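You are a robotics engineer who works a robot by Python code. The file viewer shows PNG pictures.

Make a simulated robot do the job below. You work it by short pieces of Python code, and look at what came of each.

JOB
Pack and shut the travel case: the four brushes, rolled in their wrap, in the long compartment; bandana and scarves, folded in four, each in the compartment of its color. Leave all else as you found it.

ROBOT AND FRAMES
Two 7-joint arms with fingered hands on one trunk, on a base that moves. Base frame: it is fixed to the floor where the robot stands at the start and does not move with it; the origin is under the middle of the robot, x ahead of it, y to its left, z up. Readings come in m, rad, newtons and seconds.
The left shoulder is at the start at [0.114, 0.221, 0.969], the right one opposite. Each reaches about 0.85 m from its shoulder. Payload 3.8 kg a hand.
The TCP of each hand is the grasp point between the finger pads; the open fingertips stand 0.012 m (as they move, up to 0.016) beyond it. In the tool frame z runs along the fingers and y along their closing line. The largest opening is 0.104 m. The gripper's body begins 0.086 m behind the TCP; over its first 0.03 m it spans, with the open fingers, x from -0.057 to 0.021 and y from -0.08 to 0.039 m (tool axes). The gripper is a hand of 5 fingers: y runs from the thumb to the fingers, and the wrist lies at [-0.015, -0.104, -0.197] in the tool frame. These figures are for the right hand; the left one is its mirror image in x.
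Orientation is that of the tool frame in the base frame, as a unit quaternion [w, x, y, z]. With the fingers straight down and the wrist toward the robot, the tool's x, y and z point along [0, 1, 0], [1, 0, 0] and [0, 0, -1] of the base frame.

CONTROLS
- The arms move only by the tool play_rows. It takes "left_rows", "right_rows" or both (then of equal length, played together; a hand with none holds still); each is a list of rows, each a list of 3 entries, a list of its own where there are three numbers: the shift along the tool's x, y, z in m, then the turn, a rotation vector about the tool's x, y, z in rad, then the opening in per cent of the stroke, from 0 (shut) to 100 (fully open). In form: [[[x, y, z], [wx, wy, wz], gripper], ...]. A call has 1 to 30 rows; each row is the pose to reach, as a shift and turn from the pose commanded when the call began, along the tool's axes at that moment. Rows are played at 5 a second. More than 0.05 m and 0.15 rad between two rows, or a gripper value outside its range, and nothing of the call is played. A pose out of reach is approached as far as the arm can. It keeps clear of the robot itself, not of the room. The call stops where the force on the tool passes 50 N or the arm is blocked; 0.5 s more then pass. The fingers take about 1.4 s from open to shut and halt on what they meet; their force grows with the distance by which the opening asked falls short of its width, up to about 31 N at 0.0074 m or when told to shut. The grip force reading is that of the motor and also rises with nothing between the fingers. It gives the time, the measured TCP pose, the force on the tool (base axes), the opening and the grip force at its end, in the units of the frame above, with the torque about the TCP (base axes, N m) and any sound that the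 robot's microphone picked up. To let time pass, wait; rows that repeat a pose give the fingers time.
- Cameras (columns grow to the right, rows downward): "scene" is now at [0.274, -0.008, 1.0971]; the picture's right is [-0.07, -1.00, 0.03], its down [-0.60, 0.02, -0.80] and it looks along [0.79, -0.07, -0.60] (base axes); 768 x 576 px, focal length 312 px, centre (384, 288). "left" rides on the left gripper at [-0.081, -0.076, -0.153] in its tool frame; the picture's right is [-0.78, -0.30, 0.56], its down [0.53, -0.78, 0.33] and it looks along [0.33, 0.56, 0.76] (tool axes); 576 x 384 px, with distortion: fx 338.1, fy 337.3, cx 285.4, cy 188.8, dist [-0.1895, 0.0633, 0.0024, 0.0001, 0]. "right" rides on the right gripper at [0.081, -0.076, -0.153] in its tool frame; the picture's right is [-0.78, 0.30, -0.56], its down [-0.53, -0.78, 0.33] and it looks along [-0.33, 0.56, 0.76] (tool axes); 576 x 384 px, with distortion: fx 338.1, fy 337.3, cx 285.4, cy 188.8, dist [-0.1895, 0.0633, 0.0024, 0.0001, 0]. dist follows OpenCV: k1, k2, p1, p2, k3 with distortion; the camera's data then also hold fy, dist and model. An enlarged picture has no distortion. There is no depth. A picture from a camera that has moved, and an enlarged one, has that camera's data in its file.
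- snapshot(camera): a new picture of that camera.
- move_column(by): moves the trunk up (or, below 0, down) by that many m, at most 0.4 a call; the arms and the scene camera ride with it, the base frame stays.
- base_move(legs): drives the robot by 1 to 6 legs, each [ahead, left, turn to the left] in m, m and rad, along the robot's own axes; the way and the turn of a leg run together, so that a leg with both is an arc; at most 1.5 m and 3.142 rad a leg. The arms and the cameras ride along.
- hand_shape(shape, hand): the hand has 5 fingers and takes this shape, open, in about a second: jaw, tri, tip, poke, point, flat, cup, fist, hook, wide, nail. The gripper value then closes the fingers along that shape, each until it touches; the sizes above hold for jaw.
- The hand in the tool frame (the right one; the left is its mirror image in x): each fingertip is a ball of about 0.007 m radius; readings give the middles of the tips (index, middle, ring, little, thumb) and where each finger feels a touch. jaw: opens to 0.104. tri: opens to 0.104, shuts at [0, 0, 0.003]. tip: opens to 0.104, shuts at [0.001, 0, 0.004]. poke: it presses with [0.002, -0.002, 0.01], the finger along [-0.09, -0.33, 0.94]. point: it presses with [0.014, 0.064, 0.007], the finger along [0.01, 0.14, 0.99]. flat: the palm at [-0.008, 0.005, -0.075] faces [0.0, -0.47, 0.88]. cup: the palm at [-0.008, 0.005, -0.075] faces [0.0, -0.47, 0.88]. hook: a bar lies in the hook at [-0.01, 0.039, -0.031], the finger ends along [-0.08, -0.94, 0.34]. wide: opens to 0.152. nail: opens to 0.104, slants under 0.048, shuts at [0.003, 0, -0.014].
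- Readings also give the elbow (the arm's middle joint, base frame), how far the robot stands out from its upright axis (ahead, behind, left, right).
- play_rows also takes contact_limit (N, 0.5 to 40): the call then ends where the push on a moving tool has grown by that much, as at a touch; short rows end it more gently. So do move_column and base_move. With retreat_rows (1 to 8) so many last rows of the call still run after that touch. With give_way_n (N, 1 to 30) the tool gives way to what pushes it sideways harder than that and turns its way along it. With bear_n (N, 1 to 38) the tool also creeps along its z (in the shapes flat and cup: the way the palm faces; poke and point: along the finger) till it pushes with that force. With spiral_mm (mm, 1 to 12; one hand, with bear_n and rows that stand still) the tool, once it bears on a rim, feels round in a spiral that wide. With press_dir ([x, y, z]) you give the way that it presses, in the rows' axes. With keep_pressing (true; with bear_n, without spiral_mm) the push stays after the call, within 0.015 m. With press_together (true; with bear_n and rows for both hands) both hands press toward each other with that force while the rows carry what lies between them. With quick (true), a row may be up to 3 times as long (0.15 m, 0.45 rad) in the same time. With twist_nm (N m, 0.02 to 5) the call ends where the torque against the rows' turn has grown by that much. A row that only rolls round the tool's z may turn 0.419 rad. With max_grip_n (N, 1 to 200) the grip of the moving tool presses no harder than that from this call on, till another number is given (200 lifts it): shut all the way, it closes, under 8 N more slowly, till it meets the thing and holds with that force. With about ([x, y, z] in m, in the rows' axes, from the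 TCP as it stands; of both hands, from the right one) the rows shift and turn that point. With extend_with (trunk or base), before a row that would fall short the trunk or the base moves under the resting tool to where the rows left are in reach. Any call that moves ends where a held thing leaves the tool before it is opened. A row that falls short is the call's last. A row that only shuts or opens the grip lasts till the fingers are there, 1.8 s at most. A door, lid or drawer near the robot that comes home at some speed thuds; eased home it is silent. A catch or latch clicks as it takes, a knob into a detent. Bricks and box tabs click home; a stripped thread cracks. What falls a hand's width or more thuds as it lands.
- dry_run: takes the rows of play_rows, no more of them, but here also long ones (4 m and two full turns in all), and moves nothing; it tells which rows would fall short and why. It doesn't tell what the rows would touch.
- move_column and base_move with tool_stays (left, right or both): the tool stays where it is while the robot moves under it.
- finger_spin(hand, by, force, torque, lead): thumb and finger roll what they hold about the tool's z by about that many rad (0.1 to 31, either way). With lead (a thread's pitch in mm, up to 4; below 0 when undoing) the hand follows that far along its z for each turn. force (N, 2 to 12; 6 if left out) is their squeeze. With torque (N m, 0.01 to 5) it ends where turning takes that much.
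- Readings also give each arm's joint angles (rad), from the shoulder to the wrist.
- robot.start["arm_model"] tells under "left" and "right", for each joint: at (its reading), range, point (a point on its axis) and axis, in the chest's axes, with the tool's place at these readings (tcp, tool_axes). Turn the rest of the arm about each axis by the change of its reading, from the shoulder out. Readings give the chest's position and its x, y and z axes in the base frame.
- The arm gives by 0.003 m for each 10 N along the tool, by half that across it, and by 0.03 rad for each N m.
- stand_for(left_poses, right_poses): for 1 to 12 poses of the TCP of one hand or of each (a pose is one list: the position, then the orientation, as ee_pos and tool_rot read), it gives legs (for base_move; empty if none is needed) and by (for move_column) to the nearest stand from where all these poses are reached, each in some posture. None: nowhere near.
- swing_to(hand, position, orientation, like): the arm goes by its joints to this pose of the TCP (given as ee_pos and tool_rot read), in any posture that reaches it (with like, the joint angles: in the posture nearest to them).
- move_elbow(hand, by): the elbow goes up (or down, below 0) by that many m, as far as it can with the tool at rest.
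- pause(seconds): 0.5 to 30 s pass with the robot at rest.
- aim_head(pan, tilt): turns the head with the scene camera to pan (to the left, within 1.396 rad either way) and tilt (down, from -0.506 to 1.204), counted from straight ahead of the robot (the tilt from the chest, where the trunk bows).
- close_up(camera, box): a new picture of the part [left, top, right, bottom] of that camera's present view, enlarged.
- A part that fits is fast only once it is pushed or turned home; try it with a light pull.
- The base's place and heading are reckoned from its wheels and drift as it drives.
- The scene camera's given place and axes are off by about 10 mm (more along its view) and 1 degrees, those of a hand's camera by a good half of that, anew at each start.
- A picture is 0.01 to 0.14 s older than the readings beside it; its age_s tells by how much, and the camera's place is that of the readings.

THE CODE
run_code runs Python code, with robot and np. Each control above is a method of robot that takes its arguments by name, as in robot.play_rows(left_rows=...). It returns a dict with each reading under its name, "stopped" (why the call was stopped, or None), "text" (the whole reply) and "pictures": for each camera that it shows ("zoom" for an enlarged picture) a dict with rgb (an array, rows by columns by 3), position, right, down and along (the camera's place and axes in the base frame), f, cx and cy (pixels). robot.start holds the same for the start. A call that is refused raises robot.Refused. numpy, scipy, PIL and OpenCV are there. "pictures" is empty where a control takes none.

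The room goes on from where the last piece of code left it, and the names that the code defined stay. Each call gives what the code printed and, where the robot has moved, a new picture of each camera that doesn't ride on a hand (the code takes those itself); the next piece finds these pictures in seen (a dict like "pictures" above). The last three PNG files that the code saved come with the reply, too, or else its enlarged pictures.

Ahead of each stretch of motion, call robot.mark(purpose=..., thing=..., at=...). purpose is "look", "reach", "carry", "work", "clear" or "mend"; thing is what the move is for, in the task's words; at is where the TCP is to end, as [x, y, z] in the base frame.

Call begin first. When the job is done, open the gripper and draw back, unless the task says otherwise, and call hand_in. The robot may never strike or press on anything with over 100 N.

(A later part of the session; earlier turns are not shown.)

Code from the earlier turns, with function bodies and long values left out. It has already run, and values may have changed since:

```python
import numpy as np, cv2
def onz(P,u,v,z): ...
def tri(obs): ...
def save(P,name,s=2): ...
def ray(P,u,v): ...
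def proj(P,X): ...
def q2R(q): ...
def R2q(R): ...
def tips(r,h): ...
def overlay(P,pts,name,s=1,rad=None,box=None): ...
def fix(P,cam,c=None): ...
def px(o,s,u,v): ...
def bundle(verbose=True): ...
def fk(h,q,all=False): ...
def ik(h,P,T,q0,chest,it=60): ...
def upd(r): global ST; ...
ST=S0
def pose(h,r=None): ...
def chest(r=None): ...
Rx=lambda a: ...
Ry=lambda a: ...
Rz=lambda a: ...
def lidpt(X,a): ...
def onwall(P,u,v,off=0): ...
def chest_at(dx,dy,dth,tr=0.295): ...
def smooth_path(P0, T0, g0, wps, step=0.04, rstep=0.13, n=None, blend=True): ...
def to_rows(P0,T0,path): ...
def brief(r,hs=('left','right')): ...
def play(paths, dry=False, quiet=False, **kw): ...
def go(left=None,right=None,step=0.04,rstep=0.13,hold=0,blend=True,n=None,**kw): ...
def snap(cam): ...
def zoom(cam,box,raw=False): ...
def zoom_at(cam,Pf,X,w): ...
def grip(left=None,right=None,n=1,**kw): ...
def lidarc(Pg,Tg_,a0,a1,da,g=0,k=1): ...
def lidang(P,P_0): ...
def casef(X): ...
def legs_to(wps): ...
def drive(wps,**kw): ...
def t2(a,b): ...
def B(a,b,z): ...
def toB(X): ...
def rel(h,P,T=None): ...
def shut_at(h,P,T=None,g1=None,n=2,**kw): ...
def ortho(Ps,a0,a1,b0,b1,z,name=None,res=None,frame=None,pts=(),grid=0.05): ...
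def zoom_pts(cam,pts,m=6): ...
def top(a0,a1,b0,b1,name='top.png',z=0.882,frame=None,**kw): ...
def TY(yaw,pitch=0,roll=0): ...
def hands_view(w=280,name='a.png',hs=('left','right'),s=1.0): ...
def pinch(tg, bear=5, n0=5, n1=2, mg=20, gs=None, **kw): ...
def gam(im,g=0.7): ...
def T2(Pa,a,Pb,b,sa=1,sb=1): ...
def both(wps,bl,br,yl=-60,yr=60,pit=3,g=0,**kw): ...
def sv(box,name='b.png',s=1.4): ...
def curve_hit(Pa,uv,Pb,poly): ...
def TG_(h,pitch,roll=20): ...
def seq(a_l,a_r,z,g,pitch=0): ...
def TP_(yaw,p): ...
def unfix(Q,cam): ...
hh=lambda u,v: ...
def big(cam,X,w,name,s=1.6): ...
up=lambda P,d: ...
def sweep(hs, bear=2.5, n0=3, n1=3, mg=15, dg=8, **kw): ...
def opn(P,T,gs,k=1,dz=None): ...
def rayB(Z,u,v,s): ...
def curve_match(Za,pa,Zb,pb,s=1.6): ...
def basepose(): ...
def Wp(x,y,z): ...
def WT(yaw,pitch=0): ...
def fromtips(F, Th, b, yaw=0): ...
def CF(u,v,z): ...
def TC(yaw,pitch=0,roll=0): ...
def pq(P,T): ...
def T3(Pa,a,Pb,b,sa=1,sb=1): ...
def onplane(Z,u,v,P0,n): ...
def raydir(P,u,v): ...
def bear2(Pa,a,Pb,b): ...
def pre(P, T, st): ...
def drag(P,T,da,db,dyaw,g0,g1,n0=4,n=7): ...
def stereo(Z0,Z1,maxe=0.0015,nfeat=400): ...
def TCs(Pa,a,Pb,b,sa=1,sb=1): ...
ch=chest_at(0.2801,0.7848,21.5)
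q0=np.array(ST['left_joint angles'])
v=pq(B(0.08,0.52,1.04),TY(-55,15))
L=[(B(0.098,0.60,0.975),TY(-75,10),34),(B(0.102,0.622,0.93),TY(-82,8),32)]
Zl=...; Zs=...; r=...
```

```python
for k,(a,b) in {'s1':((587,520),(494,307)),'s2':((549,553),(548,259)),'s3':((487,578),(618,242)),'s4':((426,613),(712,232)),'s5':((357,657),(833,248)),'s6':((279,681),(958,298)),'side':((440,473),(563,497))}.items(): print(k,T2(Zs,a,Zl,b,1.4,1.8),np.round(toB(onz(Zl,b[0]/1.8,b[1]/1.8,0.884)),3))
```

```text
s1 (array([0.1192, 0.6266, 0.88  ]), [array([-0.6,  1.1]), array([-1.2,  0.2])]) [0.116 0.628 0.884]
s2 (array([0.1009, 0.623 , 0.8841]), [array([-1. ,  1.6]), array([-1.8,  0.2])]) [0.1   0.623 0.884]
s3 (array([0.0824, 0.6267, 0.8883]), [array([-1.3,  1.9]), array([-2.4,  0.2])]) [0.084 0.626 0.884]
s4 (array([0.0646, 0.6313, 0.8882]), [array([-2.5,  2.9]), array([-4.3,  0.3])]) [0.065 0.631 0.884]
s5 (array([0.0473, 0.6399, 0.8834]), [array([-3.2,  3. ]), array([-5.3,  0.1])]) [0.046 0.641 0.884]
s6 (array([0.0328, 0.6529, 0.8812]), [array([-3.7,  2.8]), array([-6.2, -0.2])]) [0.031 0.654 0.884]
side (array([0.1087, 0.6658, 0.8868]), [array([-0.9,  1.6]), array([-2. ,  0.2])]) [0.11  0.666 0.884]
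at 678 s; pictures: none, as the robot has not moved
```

```python
L=[(B(0.104,0.622,0.897),TY(-82,5),32)]
r=go(left=L,step=0.015,dry=True)
if 'every row' in r['text']:
    r=go(left=L,step=0.015)
    r=sweep({'left':-1},bear=2.5,n0=4)
    r=grip(left=0,n=1,max_grip_n=15)
    Zl=big('left',B(0.11,0.635,0.89),300,'a.png',s=1.8)
    Zs=sv([255,205,365,295],'b.png',s=1.4)
```

```text
every row is in reach
left fingertips at the last pose, as now bent (base frame): [[0.691, 1.27, 0.893], [0.707, 1.274, 0.895], [0.723, 1.277, 0.9], [0.737, 1.279, 0.913], [0.686, 1.319, 0.894]]
t 679.4 stopped: None 
  left [0.6912, 1.2948, 0.897] F [1.4, 0.1, 0.2] w 0.0352 gf 0.0 q [1.218, 0.663, -1.009, 0.688, 1.799, -1.562, -1.833] el [0.3794, 1.2359, 1.1313] []
  NOTE: left joints allow a turn about the tool's z of: [0.175, -4.363]
t 682.1 stopped: None 
  left [0.6873, 1.3112, 0.8923] F [0.0, 0.0, 2.7] w 0.0002 gf 3.0 q [1.253, 0.614, -1.011, 0.534, 1.78, -1.593, -1.925] el [0.3933, 1.2293, 1.1398] []
  NOTE: left joints allow a turn about the tool's z of: [0.0, -4.189]
t 682.6 stopped: None 
  left [0.689, 1.3115, 0.8916] F [0.6, -0.4, 0.9] w 0.0002 gf 15.2 q [1.253, 0.614, -1.011, 0.532, 1.78, -1.593, -1.925] el [0.3933, 1.2293, 1.1398] []
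  NOTE: left joints allow a turn about the tool's z of: [0.0, -4.189]
at 683 s; pictures: scene, a.png, b.png
```

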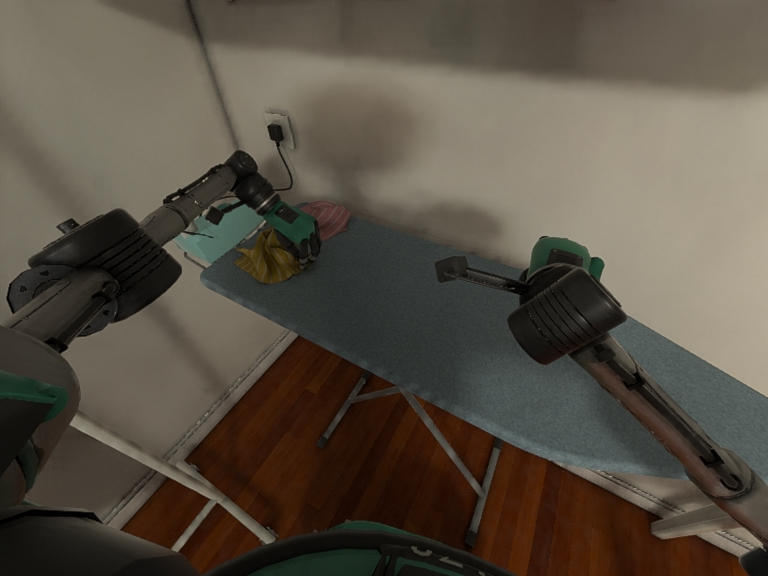

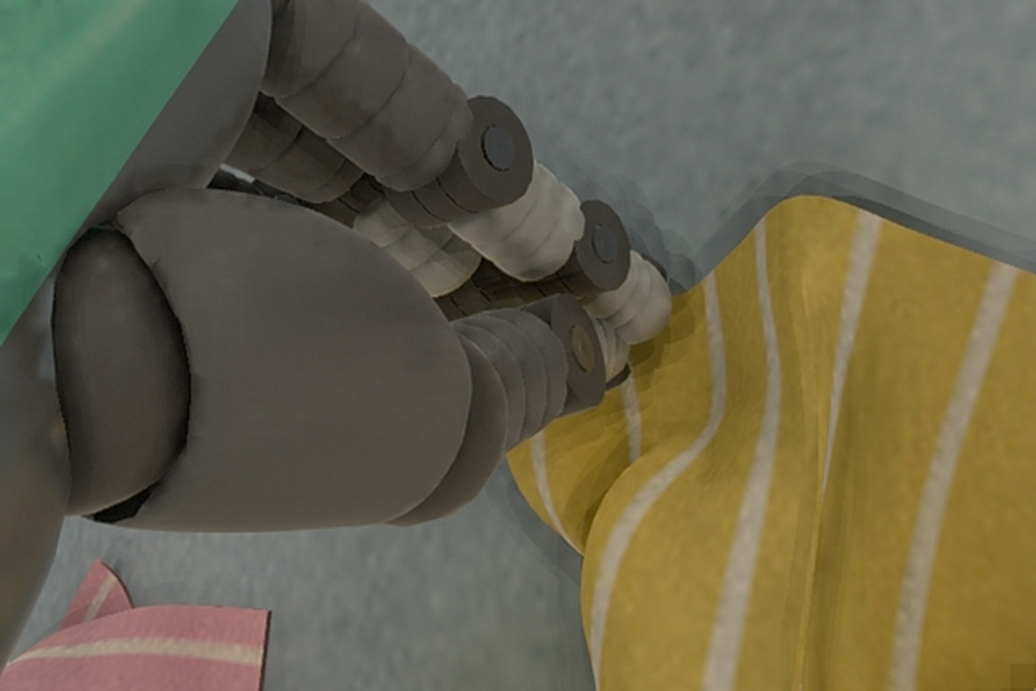

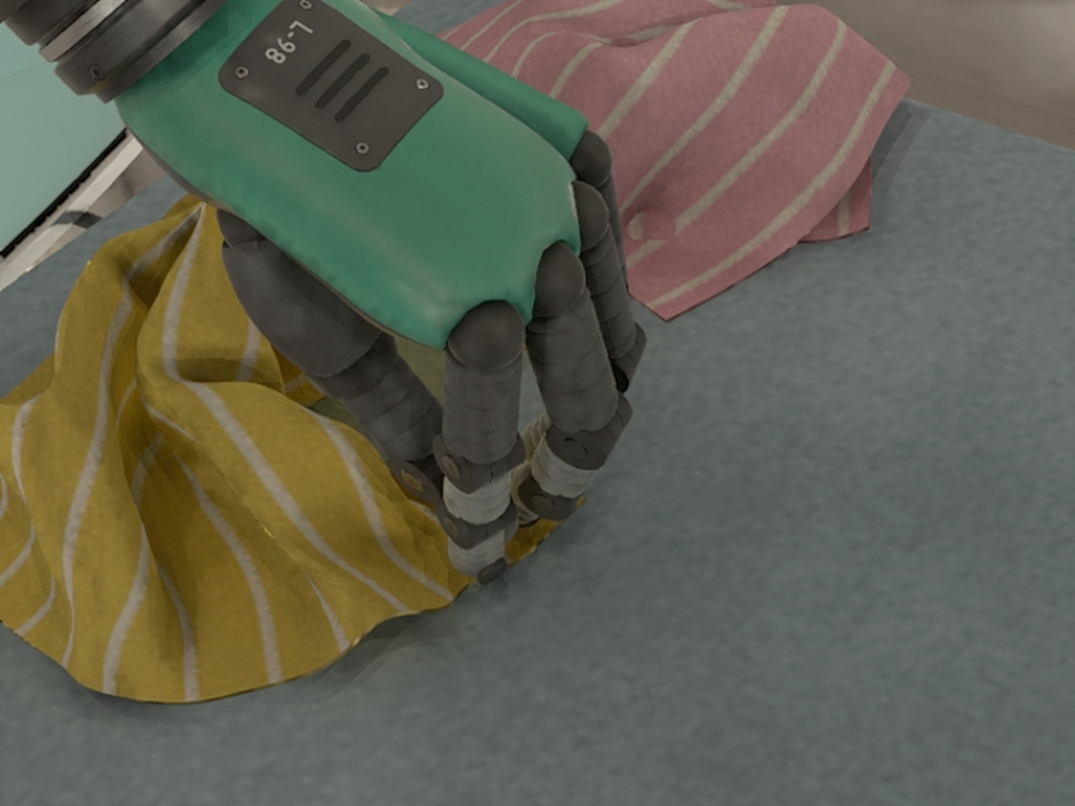

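```python
robot.mark(purpose='mend',thing='yellow scarf',at=[float(v) for v in B(0.094,0.658,0.893)])
L=[(B(0.10,0.641,0.912),TY(-80,6),5),(B(0.094,0.658,0.918),TY(-75,8),44),(B(0.094,0.659,0.897),TY(-75,7),44)]
r=go(left=L,step=0.012,dry=True)
if 'every row' in r['text']:
    r=go(left=L,step=0.012,blend=False)
    Zl=big('left',B(0.1,0.655,0.89),300,'a0.png',s=1.4)
    r=pinch({'left':None},bear=3,n0=4,mg=15)
    r=grip(left=0,n=1,max_grip_n=15)
    Zl=big('left',B(0.1,0.655,0.89),300,'a.png',s=1.8)
    Zs=sv([255,205,365,295],'b.png',s=1.4)
```

```text
every row is in reach
left fingertips at the last pose, as now bent (base frame): [[0.67, 1.326, 0.892], [0.689, 1.334, 0.895], [0.704, 1.34, 0.9], [0.716, 1.343, 0.914], [0.678, 1.332, 0.895]]
t 684.7 stopped: None 
  left [0.6775, 1.3307, 0.8967] F [0.7, 0.6, -0.6] w 0.0439 gf 0.1 q [1.178, 0.728, -0.941, 0.675, 1.815, -1.522, -1.829] el [0.3601, 1.2473, 1.1319] []
  NOTE: left joints allow a turn about the tool's z of: [0.175, -4.189]
t 687.1 stopped: None 
  left [0.6777, 1.3298, 0.895] F [-1.6, 1.5, 2.9] w 0.006 gf 0.2 q [1.176, 0.723, -0.941, 0.668, 1.812, -1.52, -1.834] el [0.3645, 1.2477, 1.1315] []
  NOTE: left joints allow a turn about the tool's z of: [0.175, -4.189]
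t 688.1 stopped: None 
  left [0.6776, 1.3296, 0.8952] F [0.0, 0.5, 2.0] w 0.0002 gf 15.0 q [1.178, 0.723, -0.939, 0.667, 1.812, -1.52, -1.836] el [0.3645, 1.2477, 1.1315] []
  NOTE: left joints allow a turn about the tool's z of: [0.175, -4.189]
at 688 s; pictures: scene, a0.png, a.png, b.png
```

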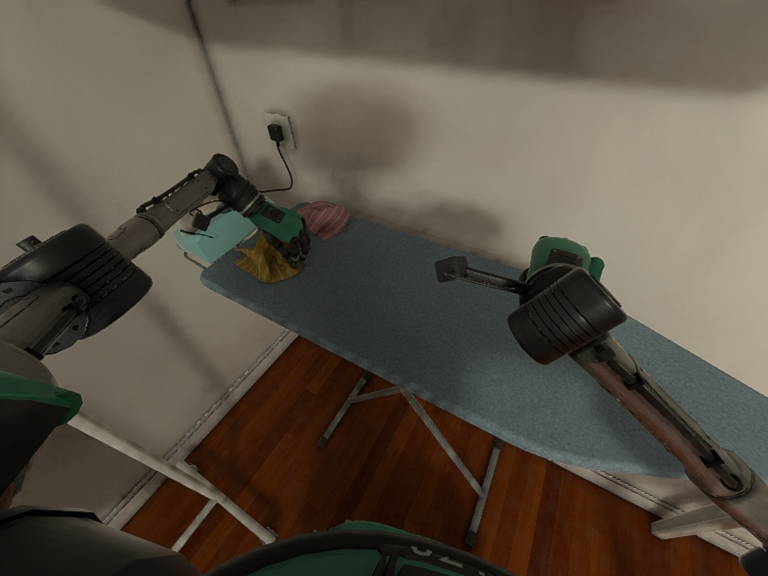

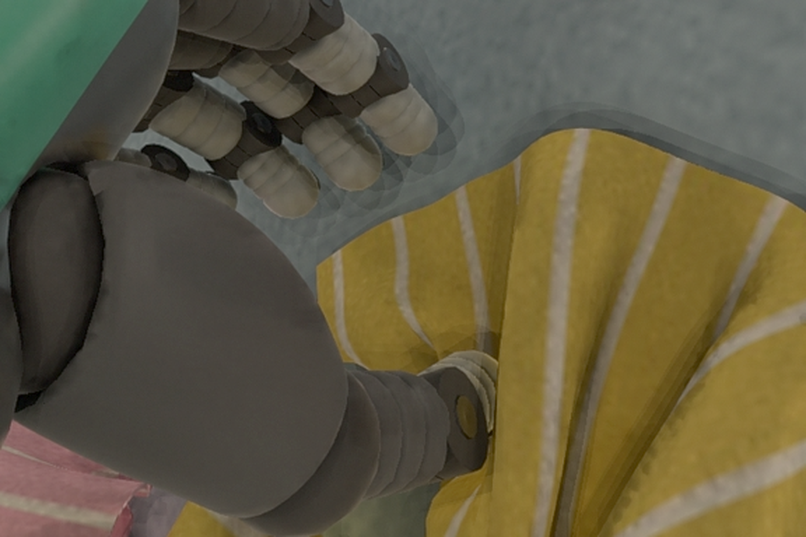

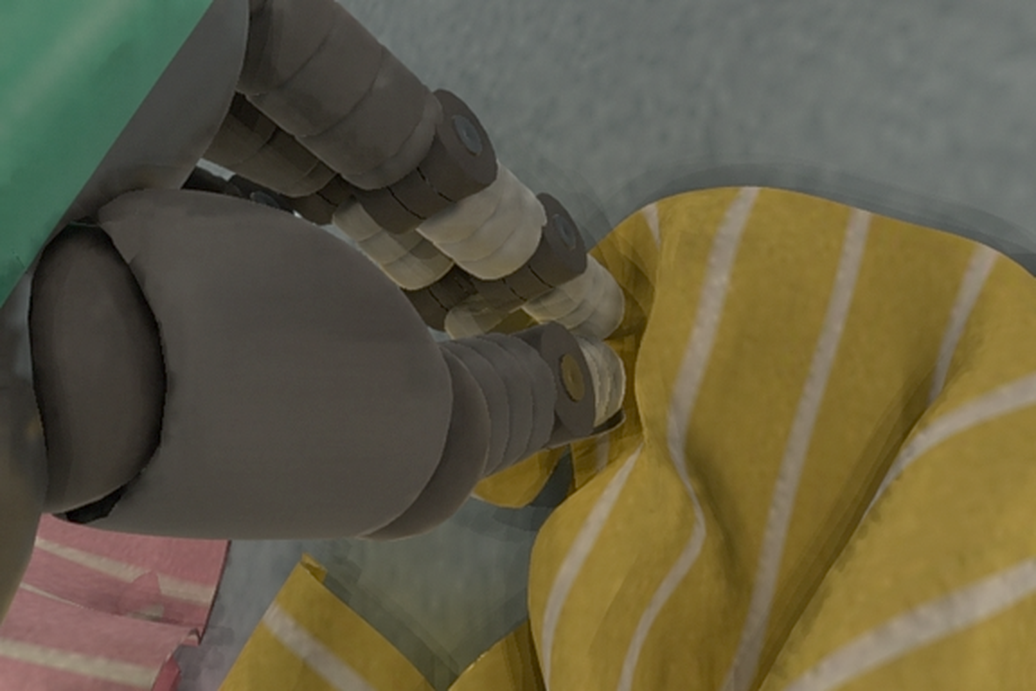

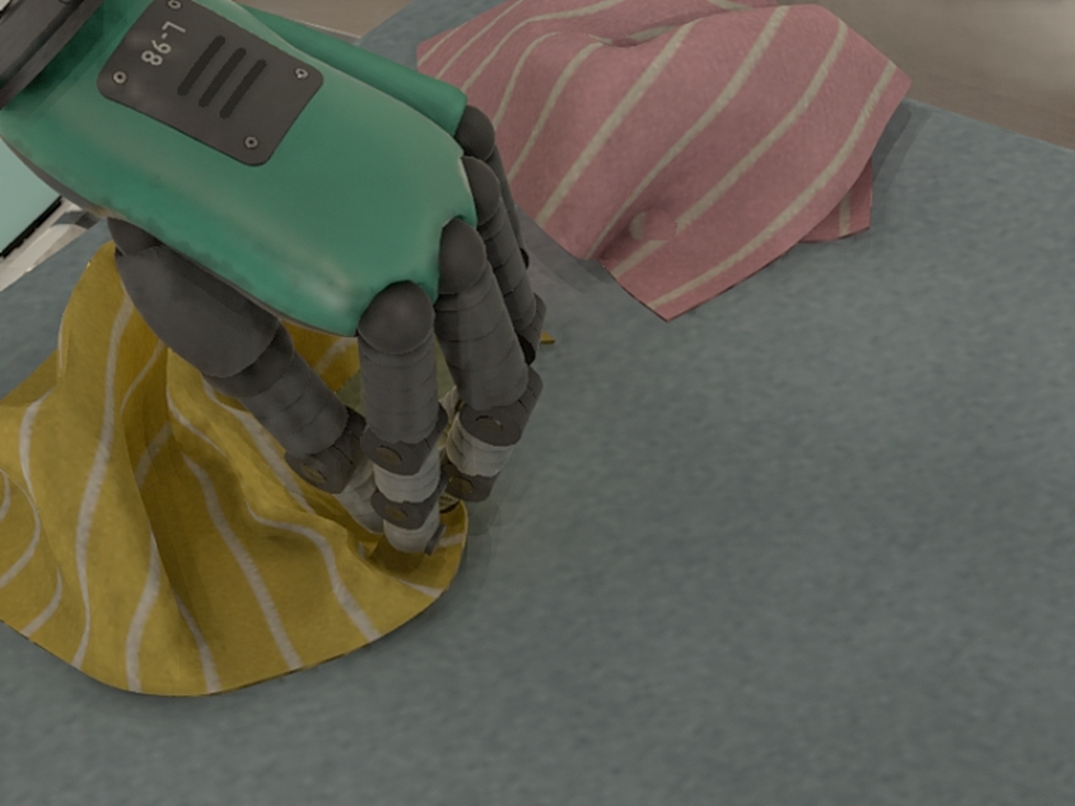

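```python
L=[(B(0.094,0.657,0.915),TY(-75,7),10),(B(0.085,0.65,0.96),TY(-45,10),40)]
r=go(left=L,step=0.02)
Zl=big('left',B(0.1,0.66,0.89),330,'a.png',s=1.8)
Zs=sv([235,215,335,295],'b.png',s=1.4)
```

```text
t 690.6 stopped: None 
  left [0.6719, 1.3204, 0.9591] F [1.1, -0.1, 0.0] w 0.0426 gf 0.0 q [0.96, 1.075, -0.81, 1.316, 1.847, -1.124, -1.129] el [0.2603, 1.2832, 1.1375] []
  NOTE: left joints allow a turn about the tool's z of: [1.396, -3.84]
at 691 s; pictures: scene, a.png, b.png
```

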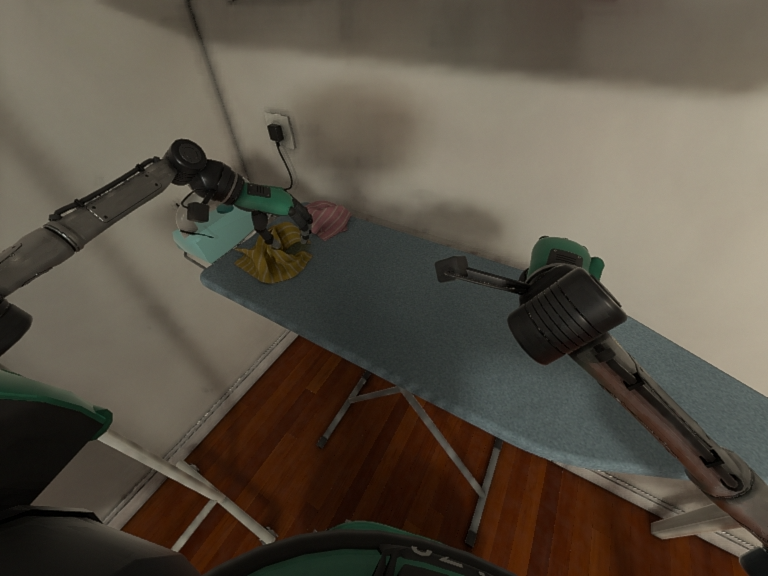

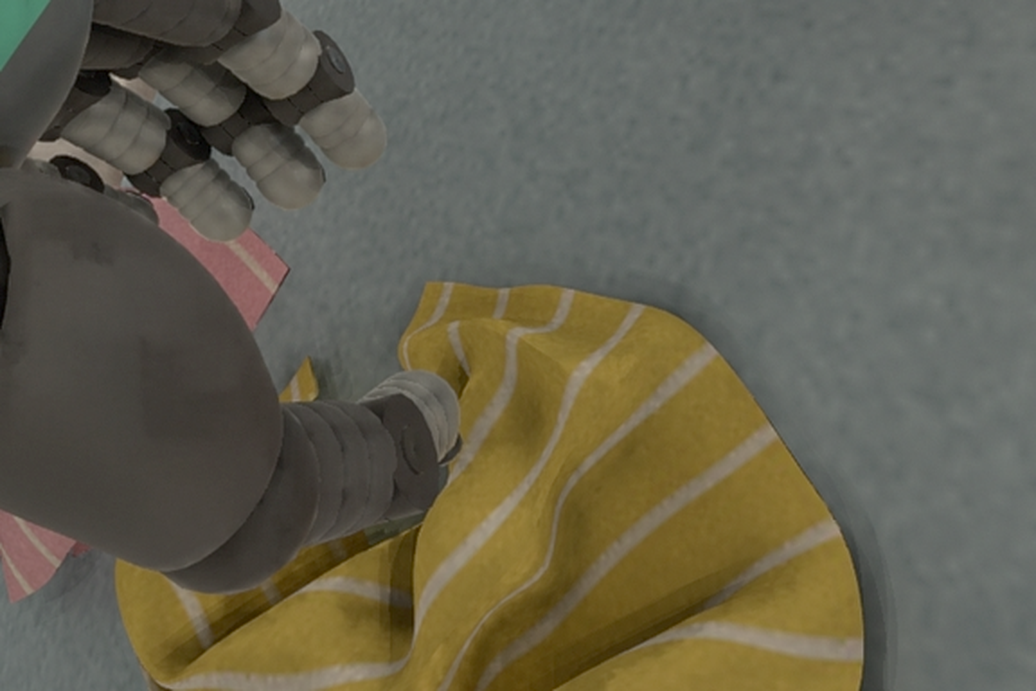

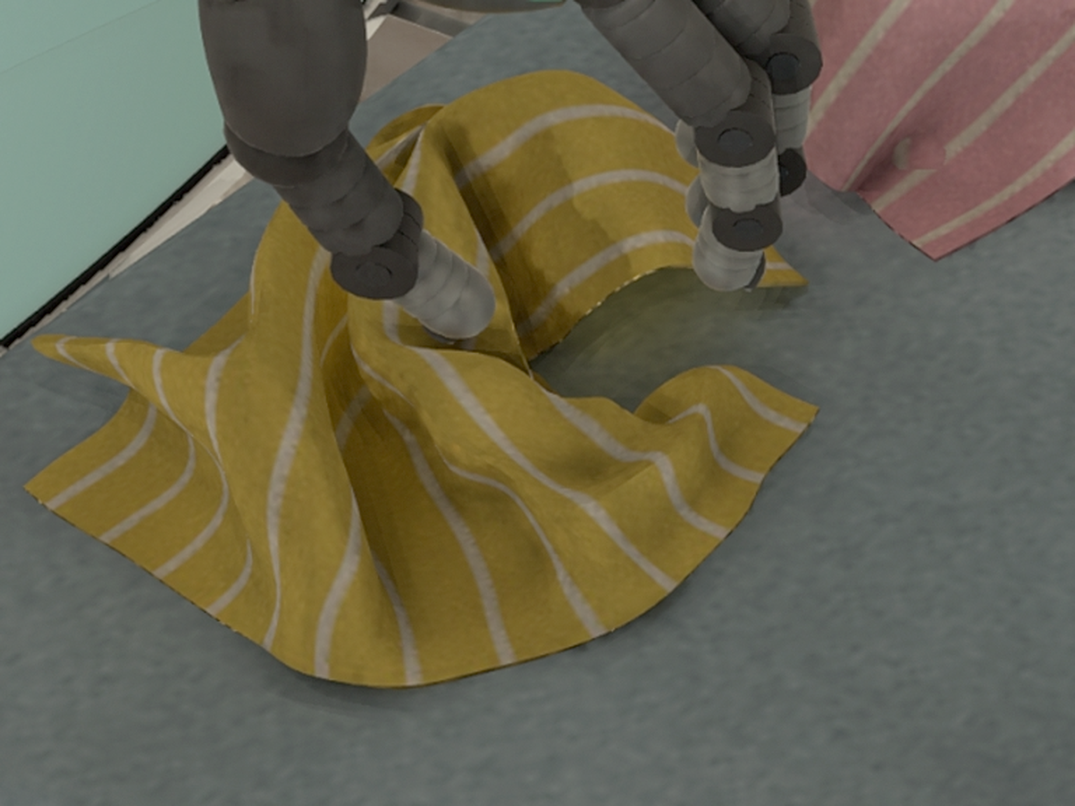

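```python
for k,(a,b) in {'corner':((818,410),(427,283)),'s1 end':((803,428),(447,284)),'s2 end':((761,480),(503,289)),'s3 end':((725,535),(567,289)),'s4 end':((675,590),(640,304)),'r1':((716,367),(403,350)),'r2':((700,409),(455,325)),'r3':((657,457),(515,332)),'r4':((588,502),(580,370)),'valley':((635,415),(466,385))}.items(): print(k,T2(Zs,a,Zl,b,1.4,1.8),np.round(toB(onz(Zl,b[0]/1.8,b[1]/1.8,0.884)),3))
```

```text
corner (array([0.1373, 0.6491, 0.8808]), [array([ 0.5, -1.4]), array([0.9, 0.3])]) [0.135 0.649 0.884]
s1 end (array([0.1298, 0.6473, 0.8813]), [array([ 0.4, -1. ]), array([0.7, 0.2])]) [0.128 0.647 0.884]
s2 end (array([0.1103, 0.6432, 0.8818]), [array([ 0.6, -1.3]), array([1. , 0.4])]) [0.109 0.643 0.884]
s3 end (array([0.0916, 0.6377, 0.8818]), [array([ 0.6, -1.1]), array([0.9, 0.4])]) [0.091 0.638 0.884]
s4 end (array([0.0719, 0.6354, 0.8814]), [array([ 0.1, -0.2]), array([0.2, 0.1])]) [0.07  0.635 0.884]
r1 (array([0.1256, 0.667 , 0.8945]), [array([ 0.2, -0.7]), array([0.5, 0.2])]) [0.135 0.668 0.884]
r2 (array([0.1081, 0.6554, 0.899 ]), [array([ 0. , -0.1]), array([0.1, 0. ])]) [0.121 0.657 0.884]
r3 (array([0.0895, 0.6513, 0.9002]), [array([-0. ,  0.1]), array([-0.1, -0. ])]) [0.101 0.652 0.884]
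r4 (array([0.0698, 0.6534, 0.901 ]), [array([-0.2,  0.3]), array([-0.2, -0.1])]) [0.08  0.655 0.884]
valley (array([0.0995, 0.6673, 0.8985]), [array([ 0. , -0.1]), array([0.1, 0. ])]) [0.111 0.669 0.884]
at 691 s; pictures: none, as the robot has not moved
```

```python
L=[(B(0.11,0.66,0.925),TY(-66,7),30),(B(0.112,0.661,0.897),TY(-68,5),30)]
r=go(left=L,step=0.012,dry=True)
if 'every row' in r['text']:
    r=go(left=L,step=0.012,blend=False)
    Zl=big('left',B(0.11,0.66,0.89),260,'a0.png',s=1.6)
    Zs=sv([255,215,345,290],'b.png',s=1.4)
```

```text
every row is in reach
left fingertips at the last pose, as now bent (base frame): [[0.704, 1.308, 0.893], [0.72, 1.315, 0.895], [0.734, 1.323, 0.9], [0.747, 1.328, 0.913], [0.684, 1.361, 0.893]]
t 692.4 stopped: None 
  left [0.6966, 1.3354, 0.8972] F [0.3, 0.4, 0.0] w 0.0328 gf 0.0 q [1.236, 0.637, -0.932, 0.515, 1.765, -1.496, -1.768] el [0.387, 1.2308, 1.1388] []
  NOTE: left joints allow a turn about the tool's z of: [0.0, -3.84]
at 692 s; pictures: scene, a0.png, b.png
```

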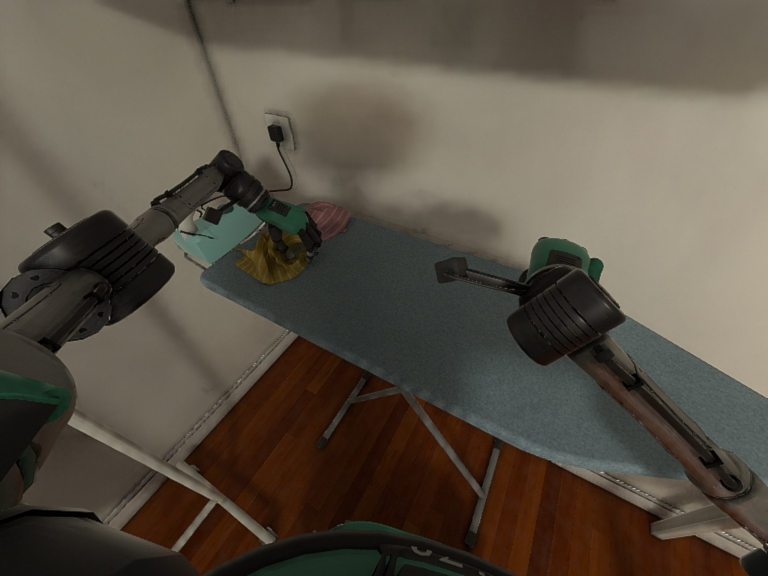

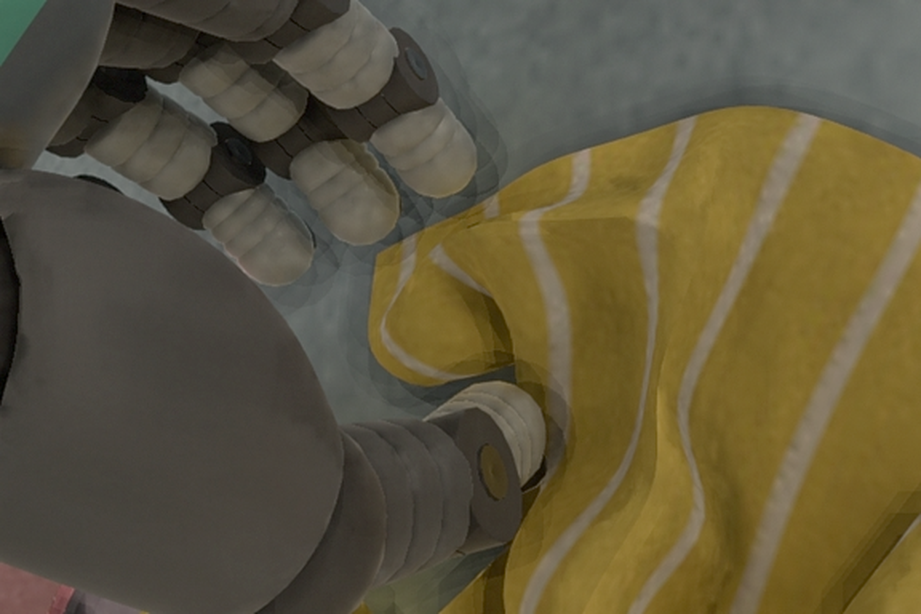

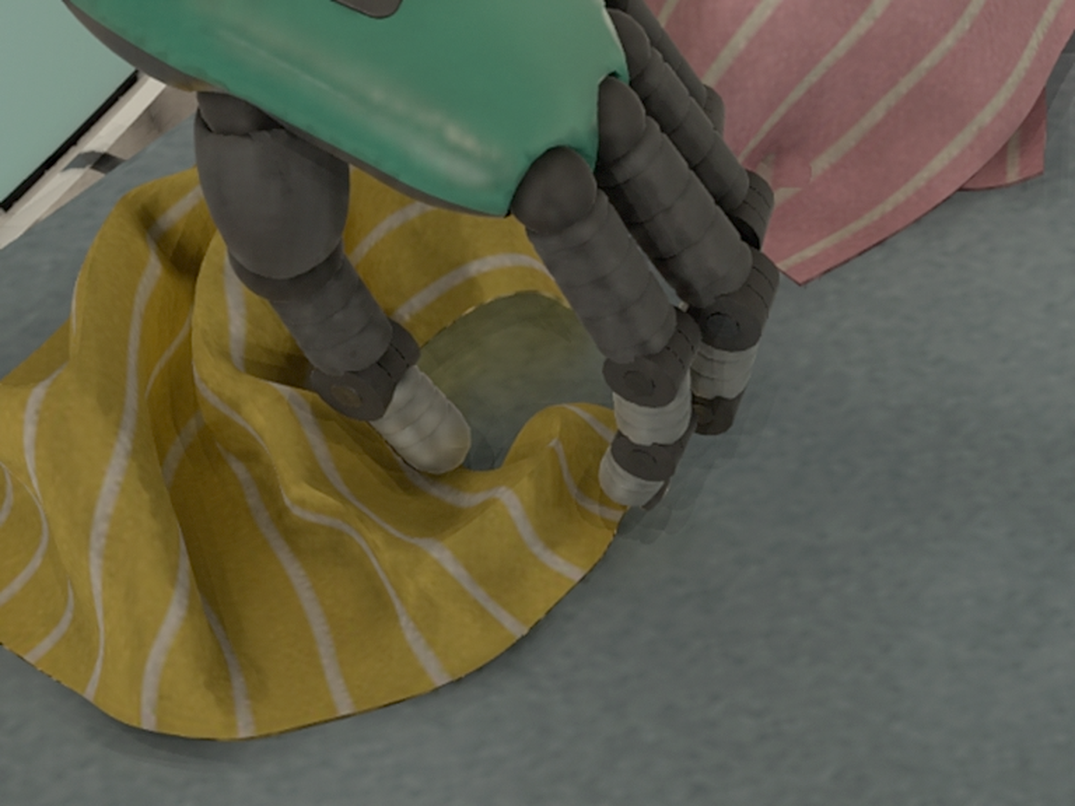

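```python
r=pinch({'left':None},bear=1.5,n0=3,mg=15)
r=grip(left=0,n=1,max_grip_n=15)
Zl=big('left',B(0.11,0.66,0.89),260,'a.png',s=1.6)
Zs=sv([255,215,345,290],'b.png',s=1.4)
```

```text
t 695.5 stopped: None 
  left [0.696, 1.3343, 0.894] F [-0.5, 0.2, 2.1] w 0.0 gf 15.2 q [1.236, 0.627, -0.932, 0.496, 1.761, -1.492, -1.778] el [0.3911, 1.2317, 1.138] []
  NOTE: left joints allow a turn about the tool's z of: [0.0, -3.84]
t 695.8 stopped: None 
  left [0.6961, 1.3343, 0.8939] F [-0.2, 0.5, 1.7] w 0.0 gf 14.8 q [1.236, 0.627, -0.932, 0.496, 1.761, -1.492, -1.778] el [0.3911, 1.2317, 1.138] []
  NOTE: left joints allow a turn about the tool's z of: [0.0, -3.84]
at 696 s; pictures: scene, a.png, b.png
```

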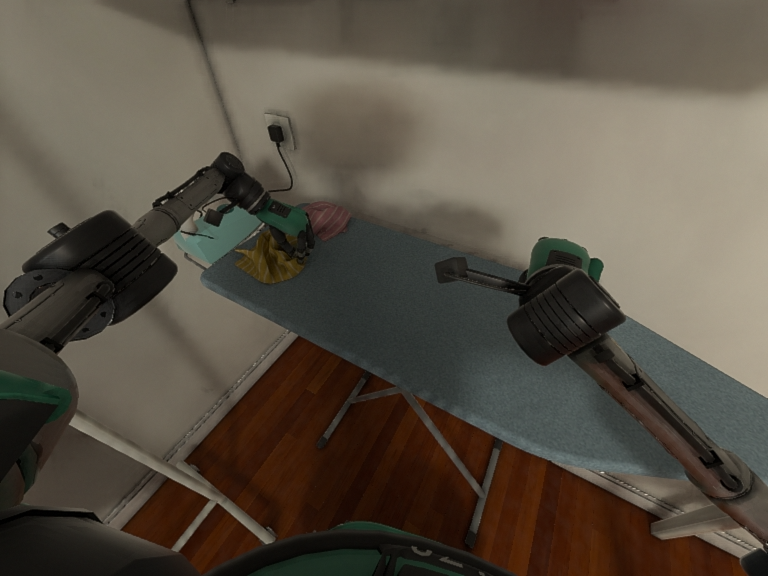

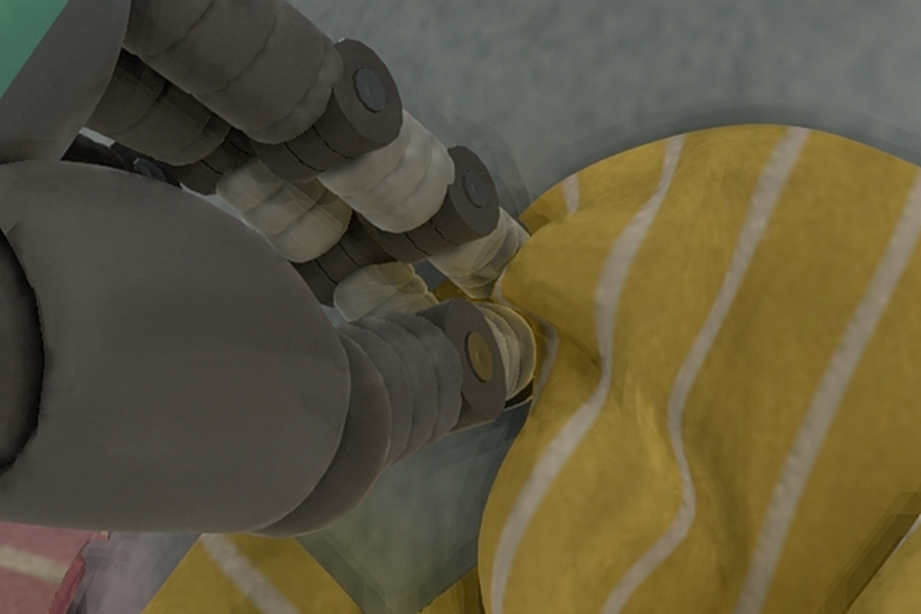

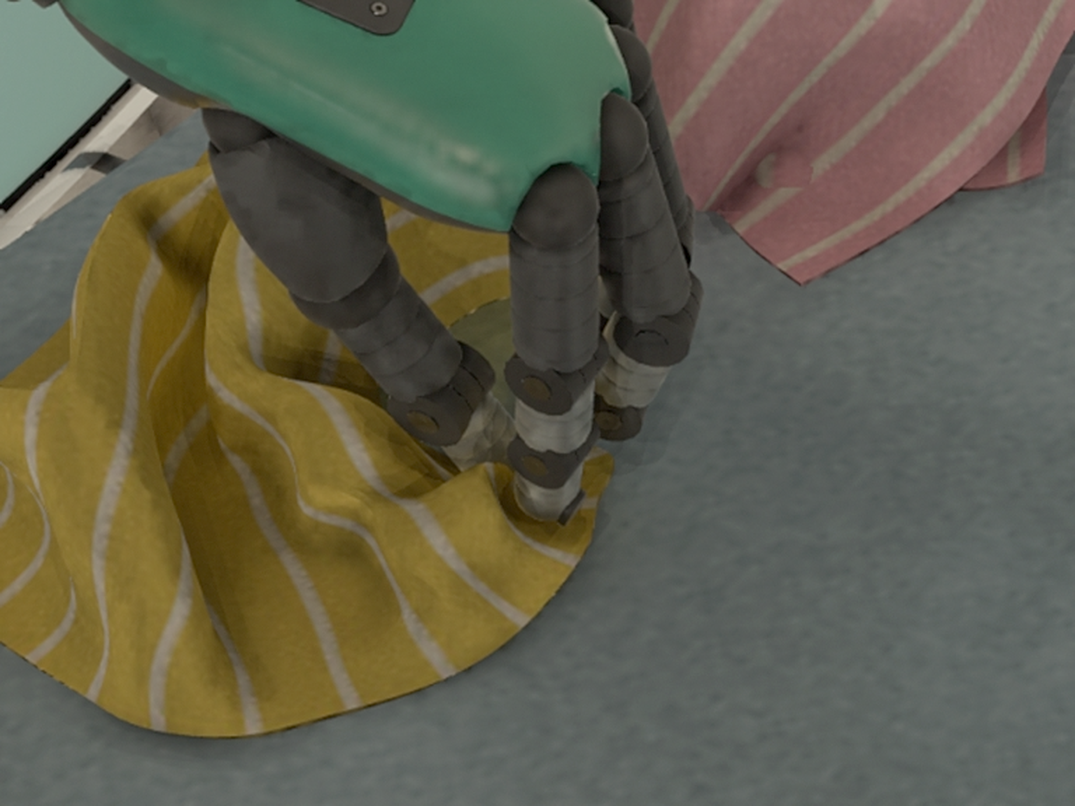

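```python
r=go(left=[(B(0.11,0.659,0.92),TY(-66,6),0)],step=0.008,max_grip_n=15)
Zl=big('left',B(0.11,0.66,0.89),300,'a.png',s=1.6)
Zs=sv([255,215,345,290],'b.png',s=1.4)
```

```text
t 697.3 stopped: None 
  left [0.6955, 1.3333, 0.9192] F [0.0, 0.4, -0.2] w 0.0 gf 15.6 q [1.206, 0.712, -0.901, 0.67, 1.775, -1.482, -1.663] el [0.3665, 1.2475, 1.1385] []
  NOTE: left joints allow a turn about the tool's z of: [0.175, -3.84]
at 697 s; pictures: scene, a.png, b.png
```

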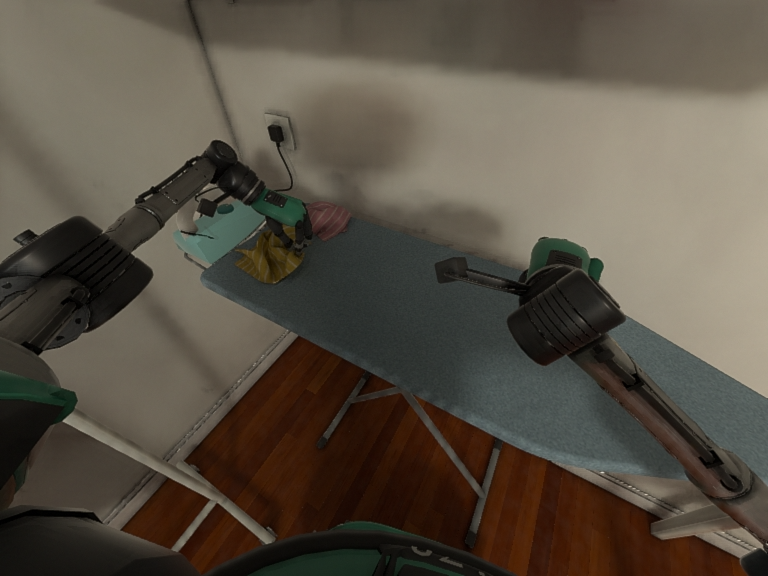

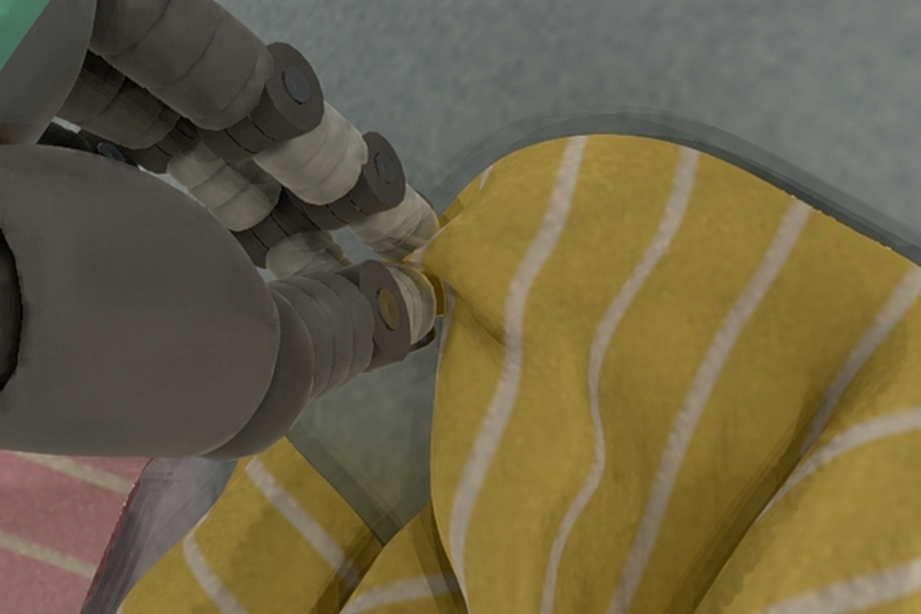

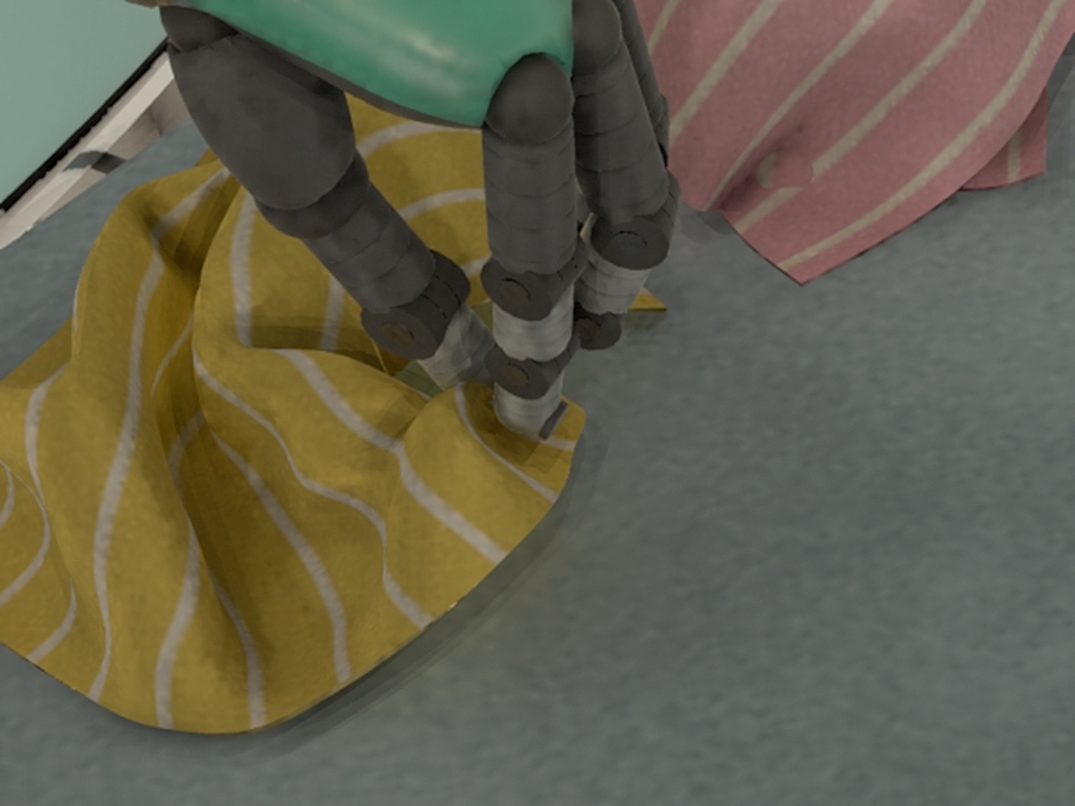

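```python
robot.mark(purpose='carry',thing='yellow scarf',at=[float(v) for v in B(0.15,0.45,1.17)])
L=[(B(0.115,0.65,0.98),TY(-55,10),0),(B(0.13,0.59,1.08),TY(-25,25),0),(B(0.15,0.45,1.17),TY(8,38),0)]
r=go(left=L,step=0.02,rstep=0.08,dry=True)
if 'every row' in r['text']:
    r=go(left=L,step=0.02,rstep=0.08,max_grip_n=20)
    S=snap('scene');save(S,'s.png',1.5)
    hands_view(w=560,name='a.png')
```

```text
every row is in reach
left fingertips at the last pose, as now bent (base frame): [[0.762, 1.121, 1.169], [0.755, 1.139, 1.166], [0.748, 1.155, 1.167], [0.74, 1.17, 1.177], [0.75, 1.125, 1.161]]
t 701.8 stopped: None 
  left [0.754, 1.1282, 1.1698] F [0.6, -0.4, 0.5] w 0.0 gf 19.5 q [1.025, 0.939, -0.754, 2.164, 0.466, -1.08, 0.967] el [0.2998, 1.2699, 1.1289] []
  NOTE: left joints allow a turn about the tool's z of: [3.84, -1.222]
at 705 s; pictures: scene, s.png, a.png
```

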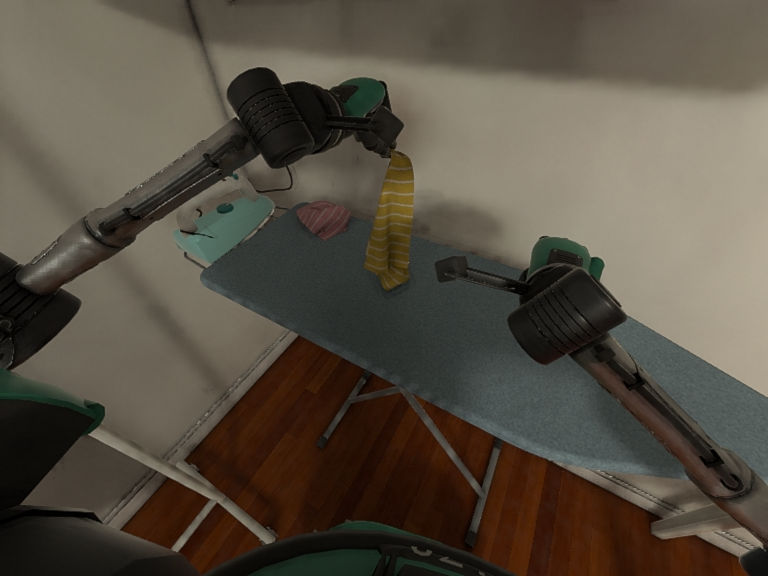

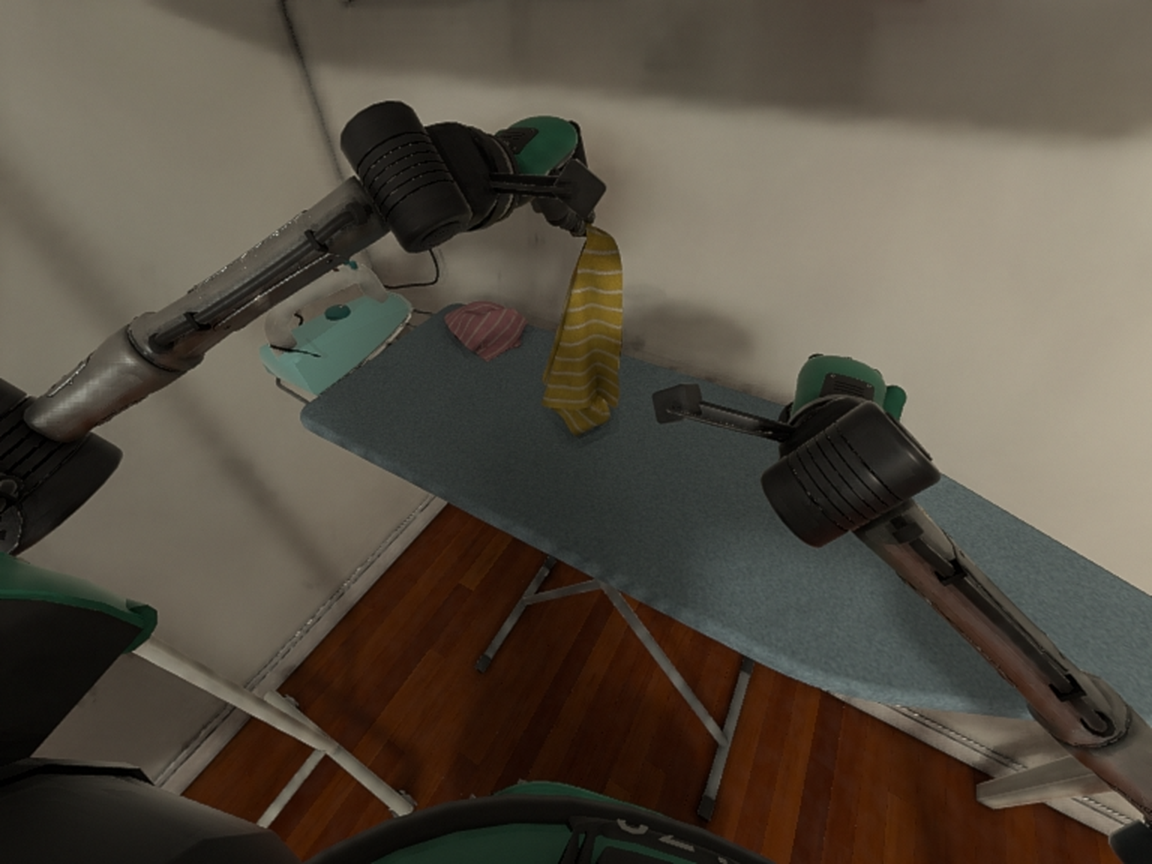

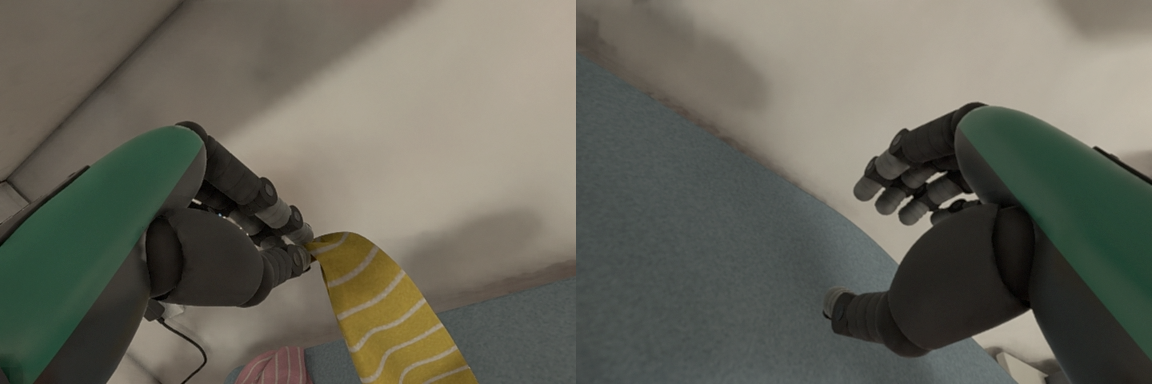

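```python
Zs=sv([325,135,455,305],'a.png',s=1.5)
Zs2=sv([345,230,435,300],'b.png',s=1.4)
Zl=big('left',B(0.15,0.44,1.0),300,'c.png',s=1.8)
```

```text
at 705 s; pictures: a.png, b.png, c.png
```

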